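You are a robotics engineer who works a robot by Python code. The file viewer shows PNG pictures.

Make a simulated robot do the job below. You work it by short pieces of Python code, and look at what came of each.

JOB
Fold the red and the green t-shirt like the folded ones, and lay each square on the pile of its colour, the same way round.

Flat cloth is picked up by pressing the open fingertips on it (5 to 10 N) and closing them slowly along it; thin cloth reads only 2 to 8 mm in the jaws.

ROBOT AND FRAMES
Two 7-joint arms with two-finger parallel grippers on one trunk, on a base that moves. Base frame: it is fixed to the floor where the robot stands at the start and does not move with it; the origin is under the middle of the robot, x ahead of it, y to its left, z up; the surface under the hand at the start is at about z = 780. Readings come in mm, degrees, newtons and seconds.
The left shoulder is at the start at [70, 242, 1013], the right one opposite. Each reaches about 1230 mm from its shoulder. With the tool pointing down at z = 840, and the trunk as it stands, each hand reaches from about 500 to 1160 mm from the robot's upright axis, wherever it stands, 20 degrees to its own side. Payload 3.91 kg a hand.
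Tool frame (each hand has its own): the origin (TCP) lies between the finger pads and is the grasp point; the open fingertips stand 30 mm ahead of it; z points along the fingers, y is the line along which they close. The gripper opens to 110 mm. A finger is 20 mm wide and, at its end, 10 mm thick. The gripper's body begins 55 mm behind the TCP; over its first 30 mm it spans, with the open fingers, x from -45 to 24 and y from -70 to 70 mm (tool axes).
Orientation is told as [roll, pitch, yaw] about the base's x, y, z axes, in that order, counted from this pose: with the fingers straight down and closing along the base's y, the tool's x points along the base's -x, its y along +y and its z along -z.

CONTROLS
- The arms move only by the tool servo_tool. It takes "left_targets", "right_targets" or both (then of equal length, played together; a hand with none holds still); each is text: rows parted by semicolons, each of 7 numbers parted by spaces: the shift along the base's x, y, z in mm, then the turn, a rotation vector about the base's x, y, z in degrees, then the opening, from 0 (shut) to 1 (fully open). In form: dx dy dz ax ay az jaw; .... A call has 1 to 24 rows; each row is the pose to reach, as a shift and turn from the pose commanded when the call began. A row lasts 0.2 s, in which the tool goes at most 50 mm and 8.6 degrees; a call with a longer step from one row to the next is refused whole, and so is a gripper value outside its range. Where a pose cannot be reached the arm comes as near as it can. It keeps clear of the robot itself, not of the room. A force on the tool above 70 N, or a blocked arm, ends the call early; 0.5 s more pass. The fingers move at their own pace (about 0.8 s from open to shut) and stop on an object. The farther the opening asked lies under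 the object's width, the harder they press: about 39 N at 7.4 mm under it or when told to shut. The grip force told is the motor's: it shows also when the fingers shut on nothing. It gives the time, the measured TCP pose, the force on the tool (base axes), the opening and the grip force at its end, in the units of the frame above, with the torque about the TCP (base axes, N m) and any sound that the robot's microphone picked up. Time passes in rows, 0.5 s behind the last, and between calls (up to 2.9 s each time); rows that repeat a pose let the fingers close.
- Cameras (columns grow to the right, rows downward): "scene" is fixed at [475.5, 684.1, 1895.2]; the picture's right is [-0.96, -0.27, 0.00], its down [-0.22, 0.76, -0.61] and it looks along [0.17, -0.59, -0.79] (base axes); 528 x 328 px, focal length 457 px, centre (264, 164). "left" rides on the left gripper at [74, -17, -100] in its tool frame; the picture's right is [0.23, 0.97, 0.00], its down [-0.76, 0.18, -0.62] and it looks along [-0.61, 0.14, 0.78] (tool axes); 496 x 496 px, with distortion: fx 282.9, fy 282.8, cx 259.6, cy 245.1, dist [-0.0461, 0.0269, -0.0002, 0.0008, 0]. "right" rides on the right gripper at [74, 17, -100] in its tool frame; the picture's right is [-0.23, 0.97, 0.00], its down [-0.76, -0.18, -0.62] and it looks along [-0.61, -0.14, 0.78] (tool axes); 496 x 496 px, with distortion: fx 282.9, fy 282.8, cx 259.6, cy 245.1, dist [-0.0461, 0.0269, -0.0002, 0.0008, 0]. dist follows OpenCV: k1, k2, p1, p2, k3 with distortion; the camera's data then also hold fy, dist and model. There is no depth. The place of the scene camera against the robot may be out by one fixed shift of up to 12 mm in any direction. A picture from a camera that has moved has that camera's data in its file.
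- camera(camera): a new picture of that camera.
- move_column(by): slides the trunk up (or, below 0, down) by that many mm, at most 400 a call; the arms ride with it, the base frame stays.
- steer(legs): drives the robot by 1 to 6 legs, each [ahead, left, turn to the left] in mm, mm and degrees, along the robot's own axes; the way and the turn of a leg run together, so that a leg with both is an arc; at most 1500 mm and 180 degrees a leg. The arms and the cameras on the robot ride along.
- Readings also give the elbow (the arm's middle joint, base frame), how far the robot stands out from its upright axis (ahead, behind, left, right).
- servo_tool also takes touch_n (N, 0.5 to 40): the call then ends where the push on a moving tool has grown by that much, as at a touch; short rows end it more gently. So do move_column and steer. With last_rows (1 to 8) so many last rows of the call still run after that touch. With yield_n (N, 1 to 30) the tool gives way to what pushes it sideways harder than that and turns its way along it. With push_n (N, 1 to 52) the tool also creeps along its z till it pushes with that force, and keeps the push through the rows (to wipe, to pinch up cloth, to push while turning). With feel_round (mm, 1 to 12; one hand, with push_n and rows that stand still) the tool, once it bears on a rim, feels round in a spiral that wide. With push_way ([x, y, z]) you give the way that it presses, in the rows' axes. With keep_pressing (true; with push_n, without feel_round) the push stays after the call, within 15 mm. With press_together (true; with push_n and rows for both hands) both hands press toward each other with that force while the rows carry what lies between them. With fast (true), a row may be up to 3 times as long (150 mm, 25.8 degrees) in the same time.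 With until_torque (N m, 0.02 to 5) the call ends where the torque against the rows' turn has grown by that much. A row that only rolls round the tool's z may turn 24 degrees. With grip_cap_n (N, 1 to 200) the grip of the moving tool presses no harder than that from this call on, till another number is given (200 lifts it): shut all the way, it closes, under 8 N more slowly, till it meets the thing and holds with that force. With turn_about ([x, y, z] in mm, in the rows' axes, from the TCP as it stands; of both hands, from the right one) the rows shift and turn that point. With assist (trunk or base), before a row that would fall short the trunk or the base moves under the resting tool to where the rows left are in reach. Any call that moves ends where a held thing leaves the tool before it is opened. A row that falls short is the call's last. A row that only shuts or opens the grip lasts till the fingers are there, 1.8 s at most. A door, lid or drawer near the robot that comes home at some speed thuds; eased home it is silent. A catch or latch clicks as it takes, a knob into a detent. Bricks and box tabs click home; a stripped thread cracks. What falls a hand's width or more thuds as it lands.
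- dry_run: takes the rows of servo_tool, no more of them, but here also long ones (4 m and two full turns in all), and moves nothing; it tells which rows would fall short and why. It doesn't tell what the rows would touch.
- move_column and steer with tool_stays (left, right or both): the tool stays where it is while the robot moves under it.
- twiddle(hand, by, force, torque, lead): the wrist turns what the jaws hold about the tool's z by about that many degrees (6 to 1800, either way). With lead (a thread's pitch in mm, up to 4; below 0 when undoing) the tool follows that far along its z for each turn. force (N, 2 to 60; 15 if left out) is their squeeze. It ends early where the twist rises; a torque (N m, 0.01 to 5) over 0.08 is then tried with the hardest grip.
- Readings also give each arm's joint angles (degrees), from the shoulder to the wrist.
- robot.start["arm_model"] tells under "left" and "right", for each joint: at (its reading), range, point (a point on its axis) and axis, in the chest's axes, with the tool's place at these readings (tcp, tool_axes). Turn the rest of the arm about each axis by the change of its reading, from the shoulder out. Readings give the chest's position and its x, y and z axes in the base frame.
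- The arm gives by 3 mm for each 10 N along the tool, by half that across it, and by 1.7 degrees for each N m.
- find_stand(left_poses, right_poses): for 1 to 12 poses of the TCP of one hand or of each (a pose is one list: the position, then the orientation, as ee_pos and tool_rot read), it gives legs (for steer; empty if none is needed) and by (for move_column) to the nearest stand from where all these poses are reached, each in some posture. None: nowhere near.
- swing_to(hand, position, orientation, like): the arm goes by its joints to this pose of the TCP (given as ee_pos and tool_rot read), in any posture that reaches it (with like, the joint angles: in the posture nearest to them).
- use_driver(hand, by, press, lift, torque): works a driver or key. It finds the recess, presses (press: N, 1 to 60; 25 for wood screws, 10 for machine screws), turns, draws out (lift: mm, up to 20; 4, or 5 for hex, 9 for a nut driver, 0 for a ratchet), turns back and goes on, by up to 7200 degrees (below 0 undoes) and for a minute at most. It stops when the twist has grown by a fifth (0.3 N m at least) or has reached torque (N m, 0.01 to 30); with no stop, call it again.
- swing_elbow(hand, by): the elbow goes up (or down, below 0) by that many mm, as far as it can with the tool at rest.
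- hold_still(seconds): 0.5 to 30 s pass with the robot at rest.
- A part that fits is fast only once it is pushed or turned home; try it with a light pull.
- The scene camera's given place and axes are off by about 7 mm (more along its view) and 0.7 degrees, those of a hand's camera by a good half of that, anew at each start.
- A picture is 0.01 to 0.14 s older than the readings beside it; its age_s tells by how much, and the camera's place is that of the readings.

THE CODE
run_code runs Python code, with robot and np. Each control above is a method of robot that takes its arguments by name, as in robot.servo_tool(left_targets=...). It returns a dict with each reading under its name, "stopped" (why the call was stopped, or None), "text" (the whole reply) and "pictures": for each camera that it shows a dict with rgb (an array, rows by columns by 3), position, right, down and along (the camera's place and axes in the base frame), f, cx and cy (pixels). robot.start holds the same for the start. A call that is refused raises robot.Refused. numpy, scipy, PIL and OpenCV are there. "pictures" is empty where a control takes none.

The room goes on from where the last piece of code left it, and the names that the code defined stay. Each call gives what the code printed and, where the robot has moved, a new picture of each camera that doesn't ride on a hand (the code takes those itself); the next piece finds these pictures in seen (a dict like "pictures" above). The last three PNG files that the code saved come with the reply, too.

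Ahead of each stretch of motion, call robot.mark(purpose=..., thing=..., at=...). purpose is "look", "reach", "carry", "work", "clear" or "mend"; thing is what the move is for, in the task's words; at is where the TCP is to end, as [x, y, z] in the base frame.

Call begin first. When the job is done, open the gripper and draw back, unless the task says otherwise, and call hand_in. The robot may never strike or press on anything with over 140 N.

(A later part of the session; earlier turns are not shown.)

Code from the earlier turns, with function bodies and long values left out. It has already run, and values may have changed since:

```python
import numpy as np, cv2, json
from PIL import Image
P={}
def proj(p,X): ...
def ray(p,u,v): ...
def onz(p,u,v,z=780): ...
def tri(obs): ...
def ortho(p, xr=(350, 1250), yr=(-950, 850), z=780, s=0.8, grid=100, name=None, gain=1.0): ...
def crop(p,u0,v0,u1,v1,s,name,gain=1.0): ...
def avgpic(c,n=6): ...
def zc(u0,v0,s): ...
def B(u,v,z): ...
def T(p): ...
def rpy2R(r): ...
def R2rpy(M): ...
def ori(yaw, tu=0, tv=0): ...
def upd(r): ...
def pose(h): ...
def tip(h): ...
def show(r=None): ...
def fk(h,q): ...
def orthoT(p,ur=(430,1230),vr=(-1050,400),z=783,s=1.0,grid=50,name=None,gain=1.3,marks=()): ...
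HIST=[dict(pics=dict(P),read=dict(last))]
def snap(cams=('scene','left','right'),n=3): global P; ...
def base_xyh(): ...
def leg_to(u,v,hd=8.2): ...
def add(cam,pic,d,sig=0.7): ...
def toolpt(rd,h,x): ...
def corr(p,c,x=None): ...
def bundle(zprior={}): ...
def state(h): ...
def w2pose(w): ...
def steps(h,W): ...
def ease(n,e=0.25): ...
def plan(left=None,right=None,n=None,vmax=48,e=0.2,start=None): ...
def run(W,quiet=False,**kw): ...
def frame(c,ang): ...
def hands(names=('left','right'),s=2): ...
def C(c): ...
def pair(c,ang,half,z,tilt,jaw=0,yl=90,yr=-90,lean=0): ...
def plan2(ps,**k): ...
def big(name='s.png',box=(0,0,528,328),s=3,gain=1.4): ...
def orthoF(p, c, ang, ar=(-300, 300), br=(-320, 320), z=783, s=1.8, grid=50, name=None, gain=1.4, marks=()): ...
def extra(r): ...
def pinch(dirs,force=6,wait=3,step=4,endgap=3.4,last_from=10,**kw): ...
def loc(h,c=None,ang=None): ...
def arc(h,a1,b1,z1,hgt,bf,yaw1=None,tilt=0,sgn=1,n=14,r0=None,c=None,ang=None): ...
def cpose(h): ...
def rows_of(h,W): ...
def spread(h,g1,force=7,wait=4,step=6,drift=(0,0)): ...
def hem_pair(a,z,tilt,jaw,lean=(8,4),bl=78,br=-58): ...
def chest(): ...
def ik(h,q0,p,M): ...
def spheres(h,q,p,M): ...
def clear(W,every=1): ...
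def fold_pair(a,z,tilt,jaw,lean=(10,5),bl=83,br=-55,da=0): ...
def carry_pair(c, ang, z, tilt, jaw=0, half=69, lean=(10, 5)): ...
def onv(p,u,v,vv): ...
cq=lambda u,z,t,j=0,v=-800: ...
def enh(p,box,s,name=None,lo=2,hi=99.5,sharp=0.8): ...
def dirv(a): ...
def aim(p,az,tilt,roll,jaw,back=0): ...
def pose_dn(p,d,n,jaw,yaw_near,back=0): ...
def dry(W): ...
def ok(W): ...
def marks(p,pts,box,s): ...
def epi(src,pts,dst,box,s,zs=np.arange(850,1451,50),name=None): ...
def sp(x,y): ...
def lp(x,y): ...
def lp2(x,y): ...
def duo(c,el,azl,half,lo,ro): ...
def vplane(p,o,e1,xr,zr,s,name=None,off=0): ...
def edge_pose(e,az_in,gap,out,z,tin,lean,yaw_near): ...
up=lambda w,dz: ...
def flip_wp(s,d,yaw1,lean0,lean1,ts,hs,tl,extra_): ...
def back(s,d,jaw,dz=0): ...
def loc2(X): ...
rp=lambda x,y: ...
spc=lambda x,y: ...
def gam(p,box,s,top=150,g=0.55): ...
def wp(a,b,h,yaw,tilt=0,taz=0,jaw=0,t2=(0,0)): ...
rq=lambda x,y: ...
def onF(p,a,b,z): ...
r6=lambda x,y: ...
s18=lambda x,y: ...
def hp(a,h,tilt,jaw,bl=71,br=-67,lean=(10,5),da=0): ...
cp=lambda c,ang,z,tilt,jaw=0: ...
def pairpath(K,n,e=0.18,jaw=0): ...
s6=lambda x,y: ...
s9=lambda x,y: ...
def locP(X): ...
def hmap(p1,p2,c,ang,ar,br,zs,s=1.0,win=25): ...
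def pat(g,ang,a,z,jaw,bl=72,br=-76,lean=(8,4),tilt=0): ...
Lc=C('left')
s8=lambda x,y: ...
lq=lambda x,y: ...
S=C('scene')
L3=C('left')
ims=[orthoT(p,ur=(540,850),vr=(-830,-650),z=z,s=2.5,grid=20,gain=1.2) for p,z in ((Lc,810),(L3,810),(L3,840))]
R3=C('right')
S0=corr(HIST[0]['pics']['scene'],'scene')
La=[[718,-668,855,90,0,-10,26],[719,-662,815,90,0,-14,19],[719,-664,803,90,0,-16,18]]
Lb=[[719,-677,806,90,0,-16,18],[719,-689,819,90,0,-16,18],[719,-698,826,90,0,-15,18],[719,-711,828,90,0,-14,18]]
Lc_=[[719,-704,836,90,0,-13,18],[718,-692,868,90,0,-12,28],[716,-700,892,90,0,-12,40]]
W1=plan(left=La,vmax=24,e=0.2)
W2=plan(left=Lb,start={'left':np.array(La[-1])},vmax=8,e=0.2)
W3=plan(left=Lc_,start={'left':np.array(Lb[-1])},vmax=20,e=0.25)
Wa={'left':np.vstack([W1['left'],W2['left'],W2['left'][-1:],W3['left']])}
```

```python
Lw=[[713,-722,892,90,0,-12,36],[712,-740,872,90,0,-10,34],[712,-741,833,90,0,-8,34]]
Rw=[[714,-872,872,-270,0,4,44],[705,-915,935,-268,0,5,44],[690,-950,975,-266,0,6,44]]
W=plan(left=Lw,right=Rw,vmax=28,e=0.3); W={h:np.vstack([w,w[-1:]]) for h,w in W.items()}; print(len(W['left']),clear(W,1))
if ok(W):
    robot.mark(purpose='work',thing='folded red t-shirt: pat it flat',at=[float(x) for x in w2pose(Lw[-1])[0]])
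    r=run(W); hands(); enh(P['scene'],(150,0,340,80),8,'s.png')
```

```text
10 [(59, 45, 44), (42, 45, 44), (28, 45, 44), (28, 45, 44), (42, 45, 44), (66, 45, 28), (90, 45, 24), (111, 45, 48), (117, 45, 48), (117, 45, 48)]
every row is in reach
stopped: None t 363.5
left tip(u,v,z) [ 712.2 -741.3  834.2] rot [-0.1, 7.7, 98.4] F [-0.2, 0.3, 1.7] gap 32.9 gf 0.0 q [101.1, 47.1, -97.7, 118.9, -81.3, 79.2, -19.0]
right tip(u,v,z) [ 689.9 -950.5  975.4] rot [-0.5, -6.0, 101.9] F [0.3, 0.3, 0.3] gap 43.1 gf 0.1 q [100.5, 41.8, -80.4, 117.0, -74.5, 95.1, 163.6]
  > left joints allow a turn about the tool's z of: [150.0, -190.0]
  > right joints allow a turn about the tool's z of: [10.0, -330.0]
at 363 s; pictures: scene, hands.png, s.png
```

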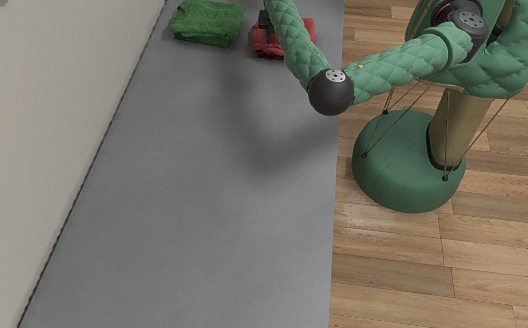

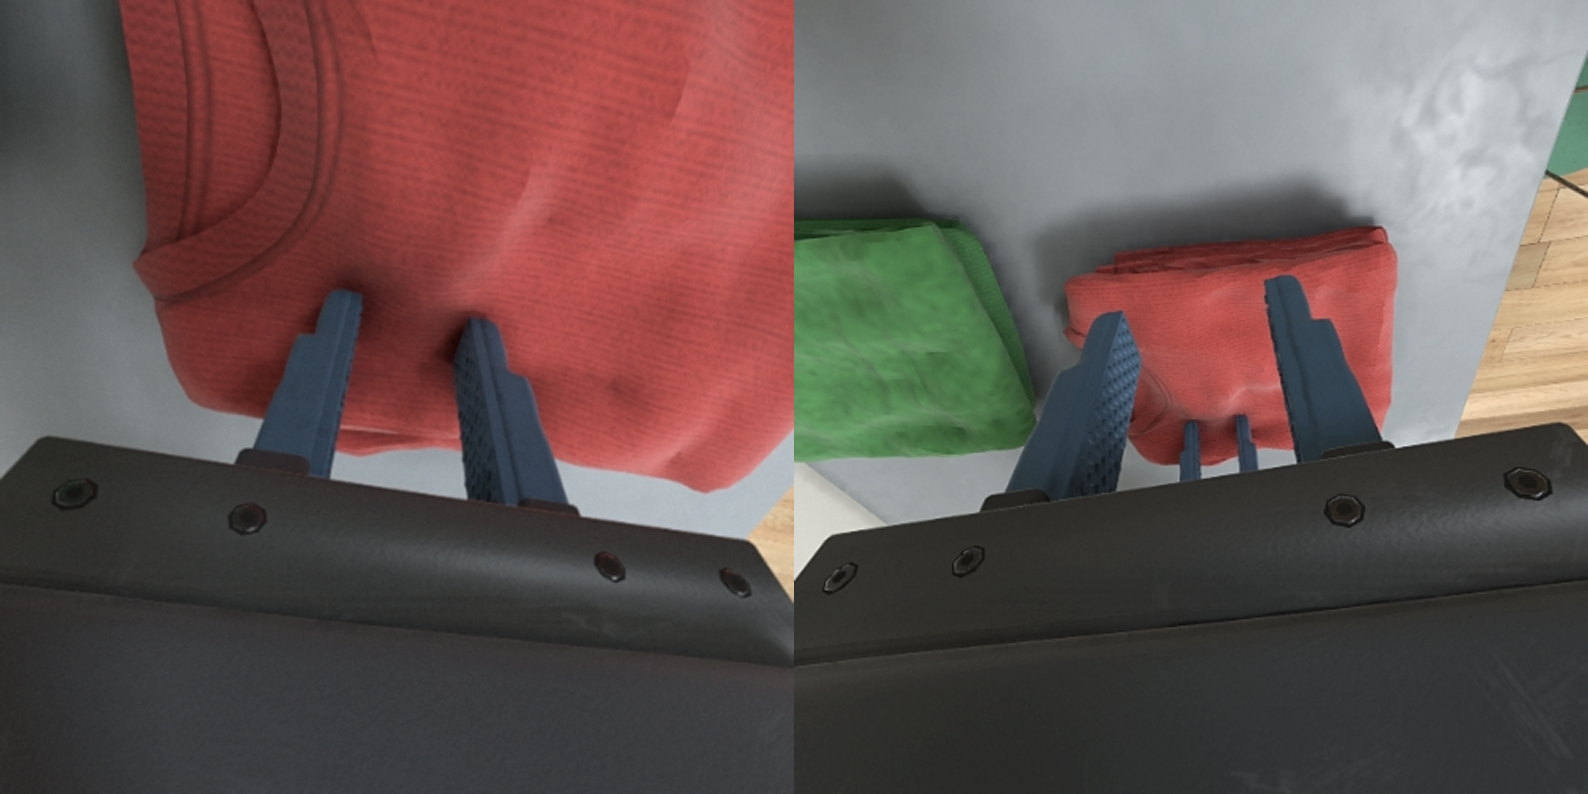

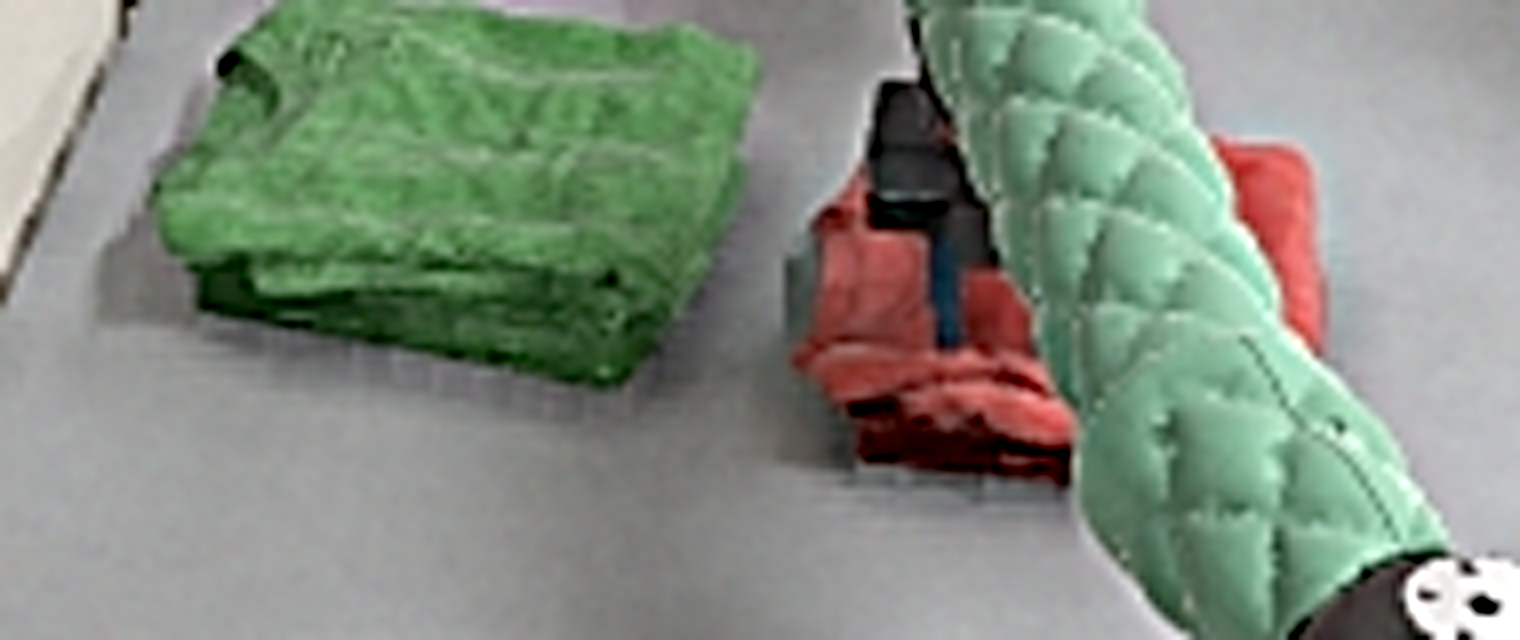

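```python
Lw=[[712,-738,880,90,0,-8,36],[740,-690,990,88,0,-14,80],[770,-630,1070,85,0,-24,110]]
Rw=[[698,-960,990,-266,0,6,60],[740,-1000,1040,-266,0,8,90],[780,-1030,1080,-266,0,8,110]]
W=plan(left=Lw,right=Rw,vmax=40,e=0.3); print(len(W['left']),clear(W,2))
if ok(W):
    robot.mark(purpose='clear',thing='both piles',at=[float(x) for x in w2pose(Lw[-1])[0]])
    r=run(W); snap(n=2); hands(); enh(P['scene'],(150,0,340,80),8,'s.png')
```

```text
10 [(118, 45, 48), (123, 45, 24), (171, 45, 44), (235, 45, 44), (299, 45, 44)]
every row is in reach
stopped: None t 366.0
left tip(u,v,z) [ 770.2 -630.  1068.9] rot [-2.3, 23.9, 92.5] F [0.1, -0.1, -0.4] gap 110.0 gf 0.0 q [108.3, 56.0, -84.5, 104.1, -60.1, 88.0, -42.4]
right tip(u,v,z) [  780.5 -1029.8  1080.4] rot [-0.6, -7.9, 102.4] F [0.2, 0.4, 0.1] gap 108.2 gf 0.0 q [106.1, 43.8, -79.1, 101.5, -70.0, 101.6, 148.3]
  > left joints allow a turn about the tool's z of: [130.0, -240.0]
  > right joints allow a turn about the tool's z of: [30.0, -320.0]
at 366 s; pictures: scene, hands.png, s.png
```

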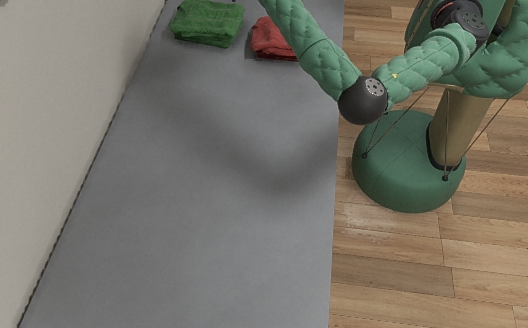

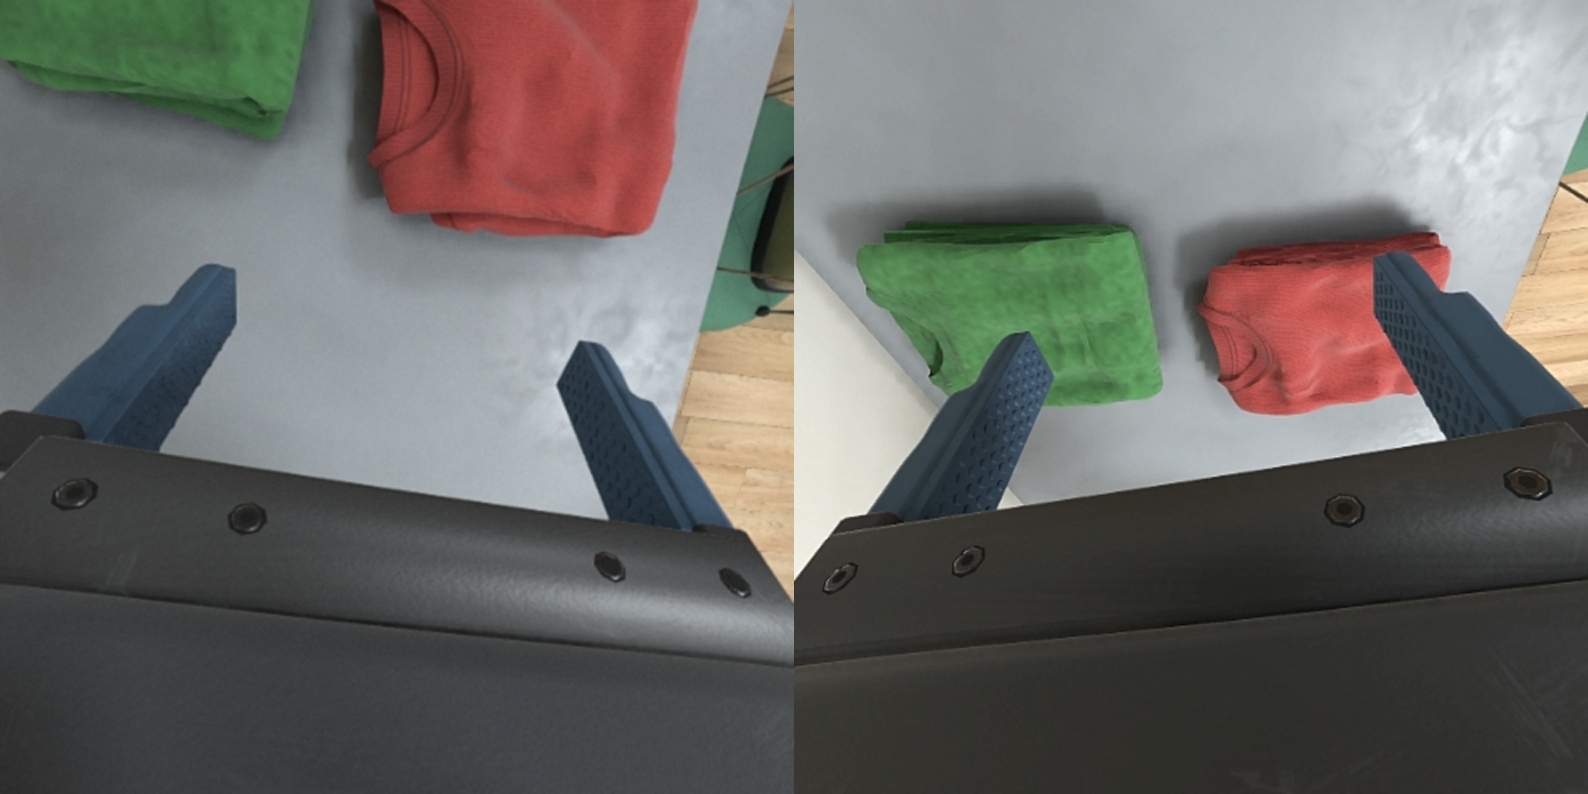

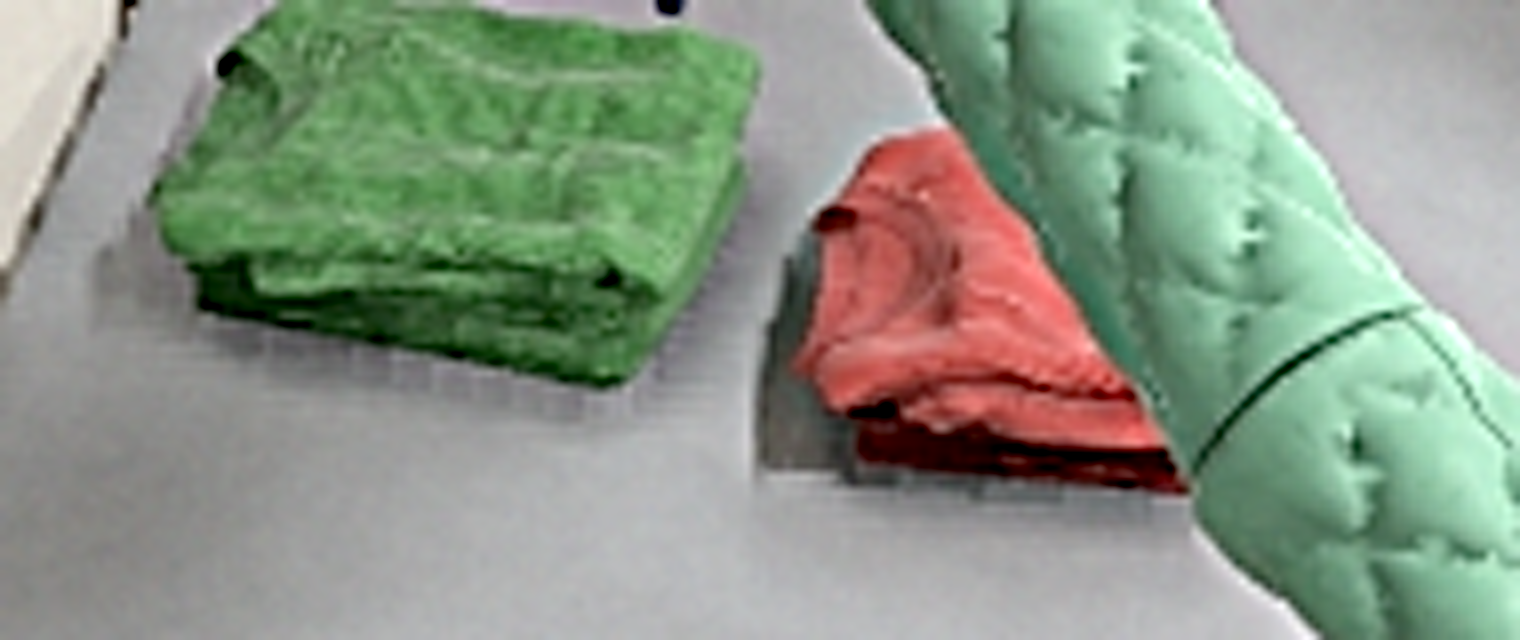

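```python
snap(n=8);S=C('scene');Lc=C('left');Rc_=C('right')
a=orthoT(Rc_,ur=(540,1160),vr=(-1000,-650),z=832,s=1.7,grid=50,gain=1.3); b=orthoT(Lc,ur=(540,1160),vr=(-1000,-650),z=832,s=1.7,grid=50,gain=1.3); c=orthoT(S,ur=(540,1160),vr=(-1000,-650),z=835,s=1.7,grid=50,gain=1.4)
Image.fromarray(np.hstack([a,b,c])).save('a.png')
for nme,o in [('red hem corner',[(S,*s8(935,425)),(Lc,*lq(462,232))]),('green near-left',[(S,*s8(655,295)),(Lc,*lq(292,98))])]:
    X,e=tri(o); print(nme,T(X).round(1),np.round(e,1))
```

```text
red hem corner [ 731.2 -686.4  830.5] [5.1 5.1]
green near-left [ 874.8 -769.9  821.5] [4. 4.]
at 366 s; pictures: a.png
```

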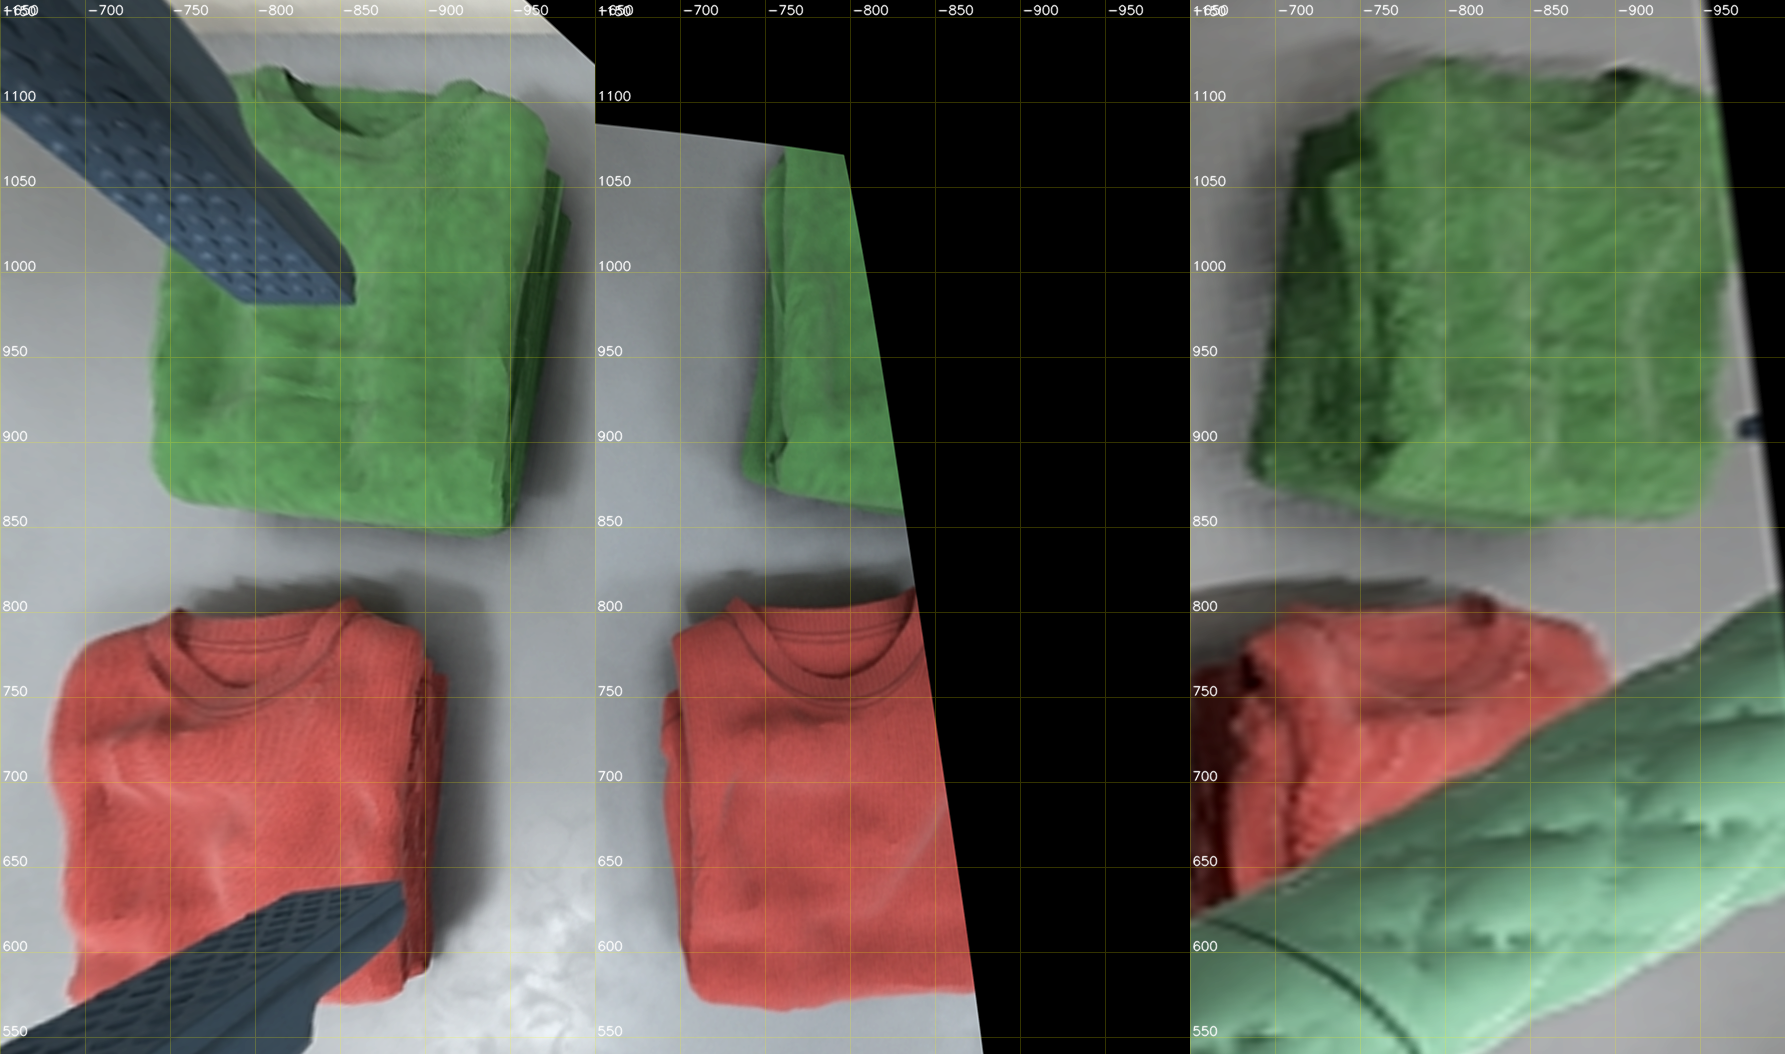

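Request:
hand_in()

```text
Handed in.
```

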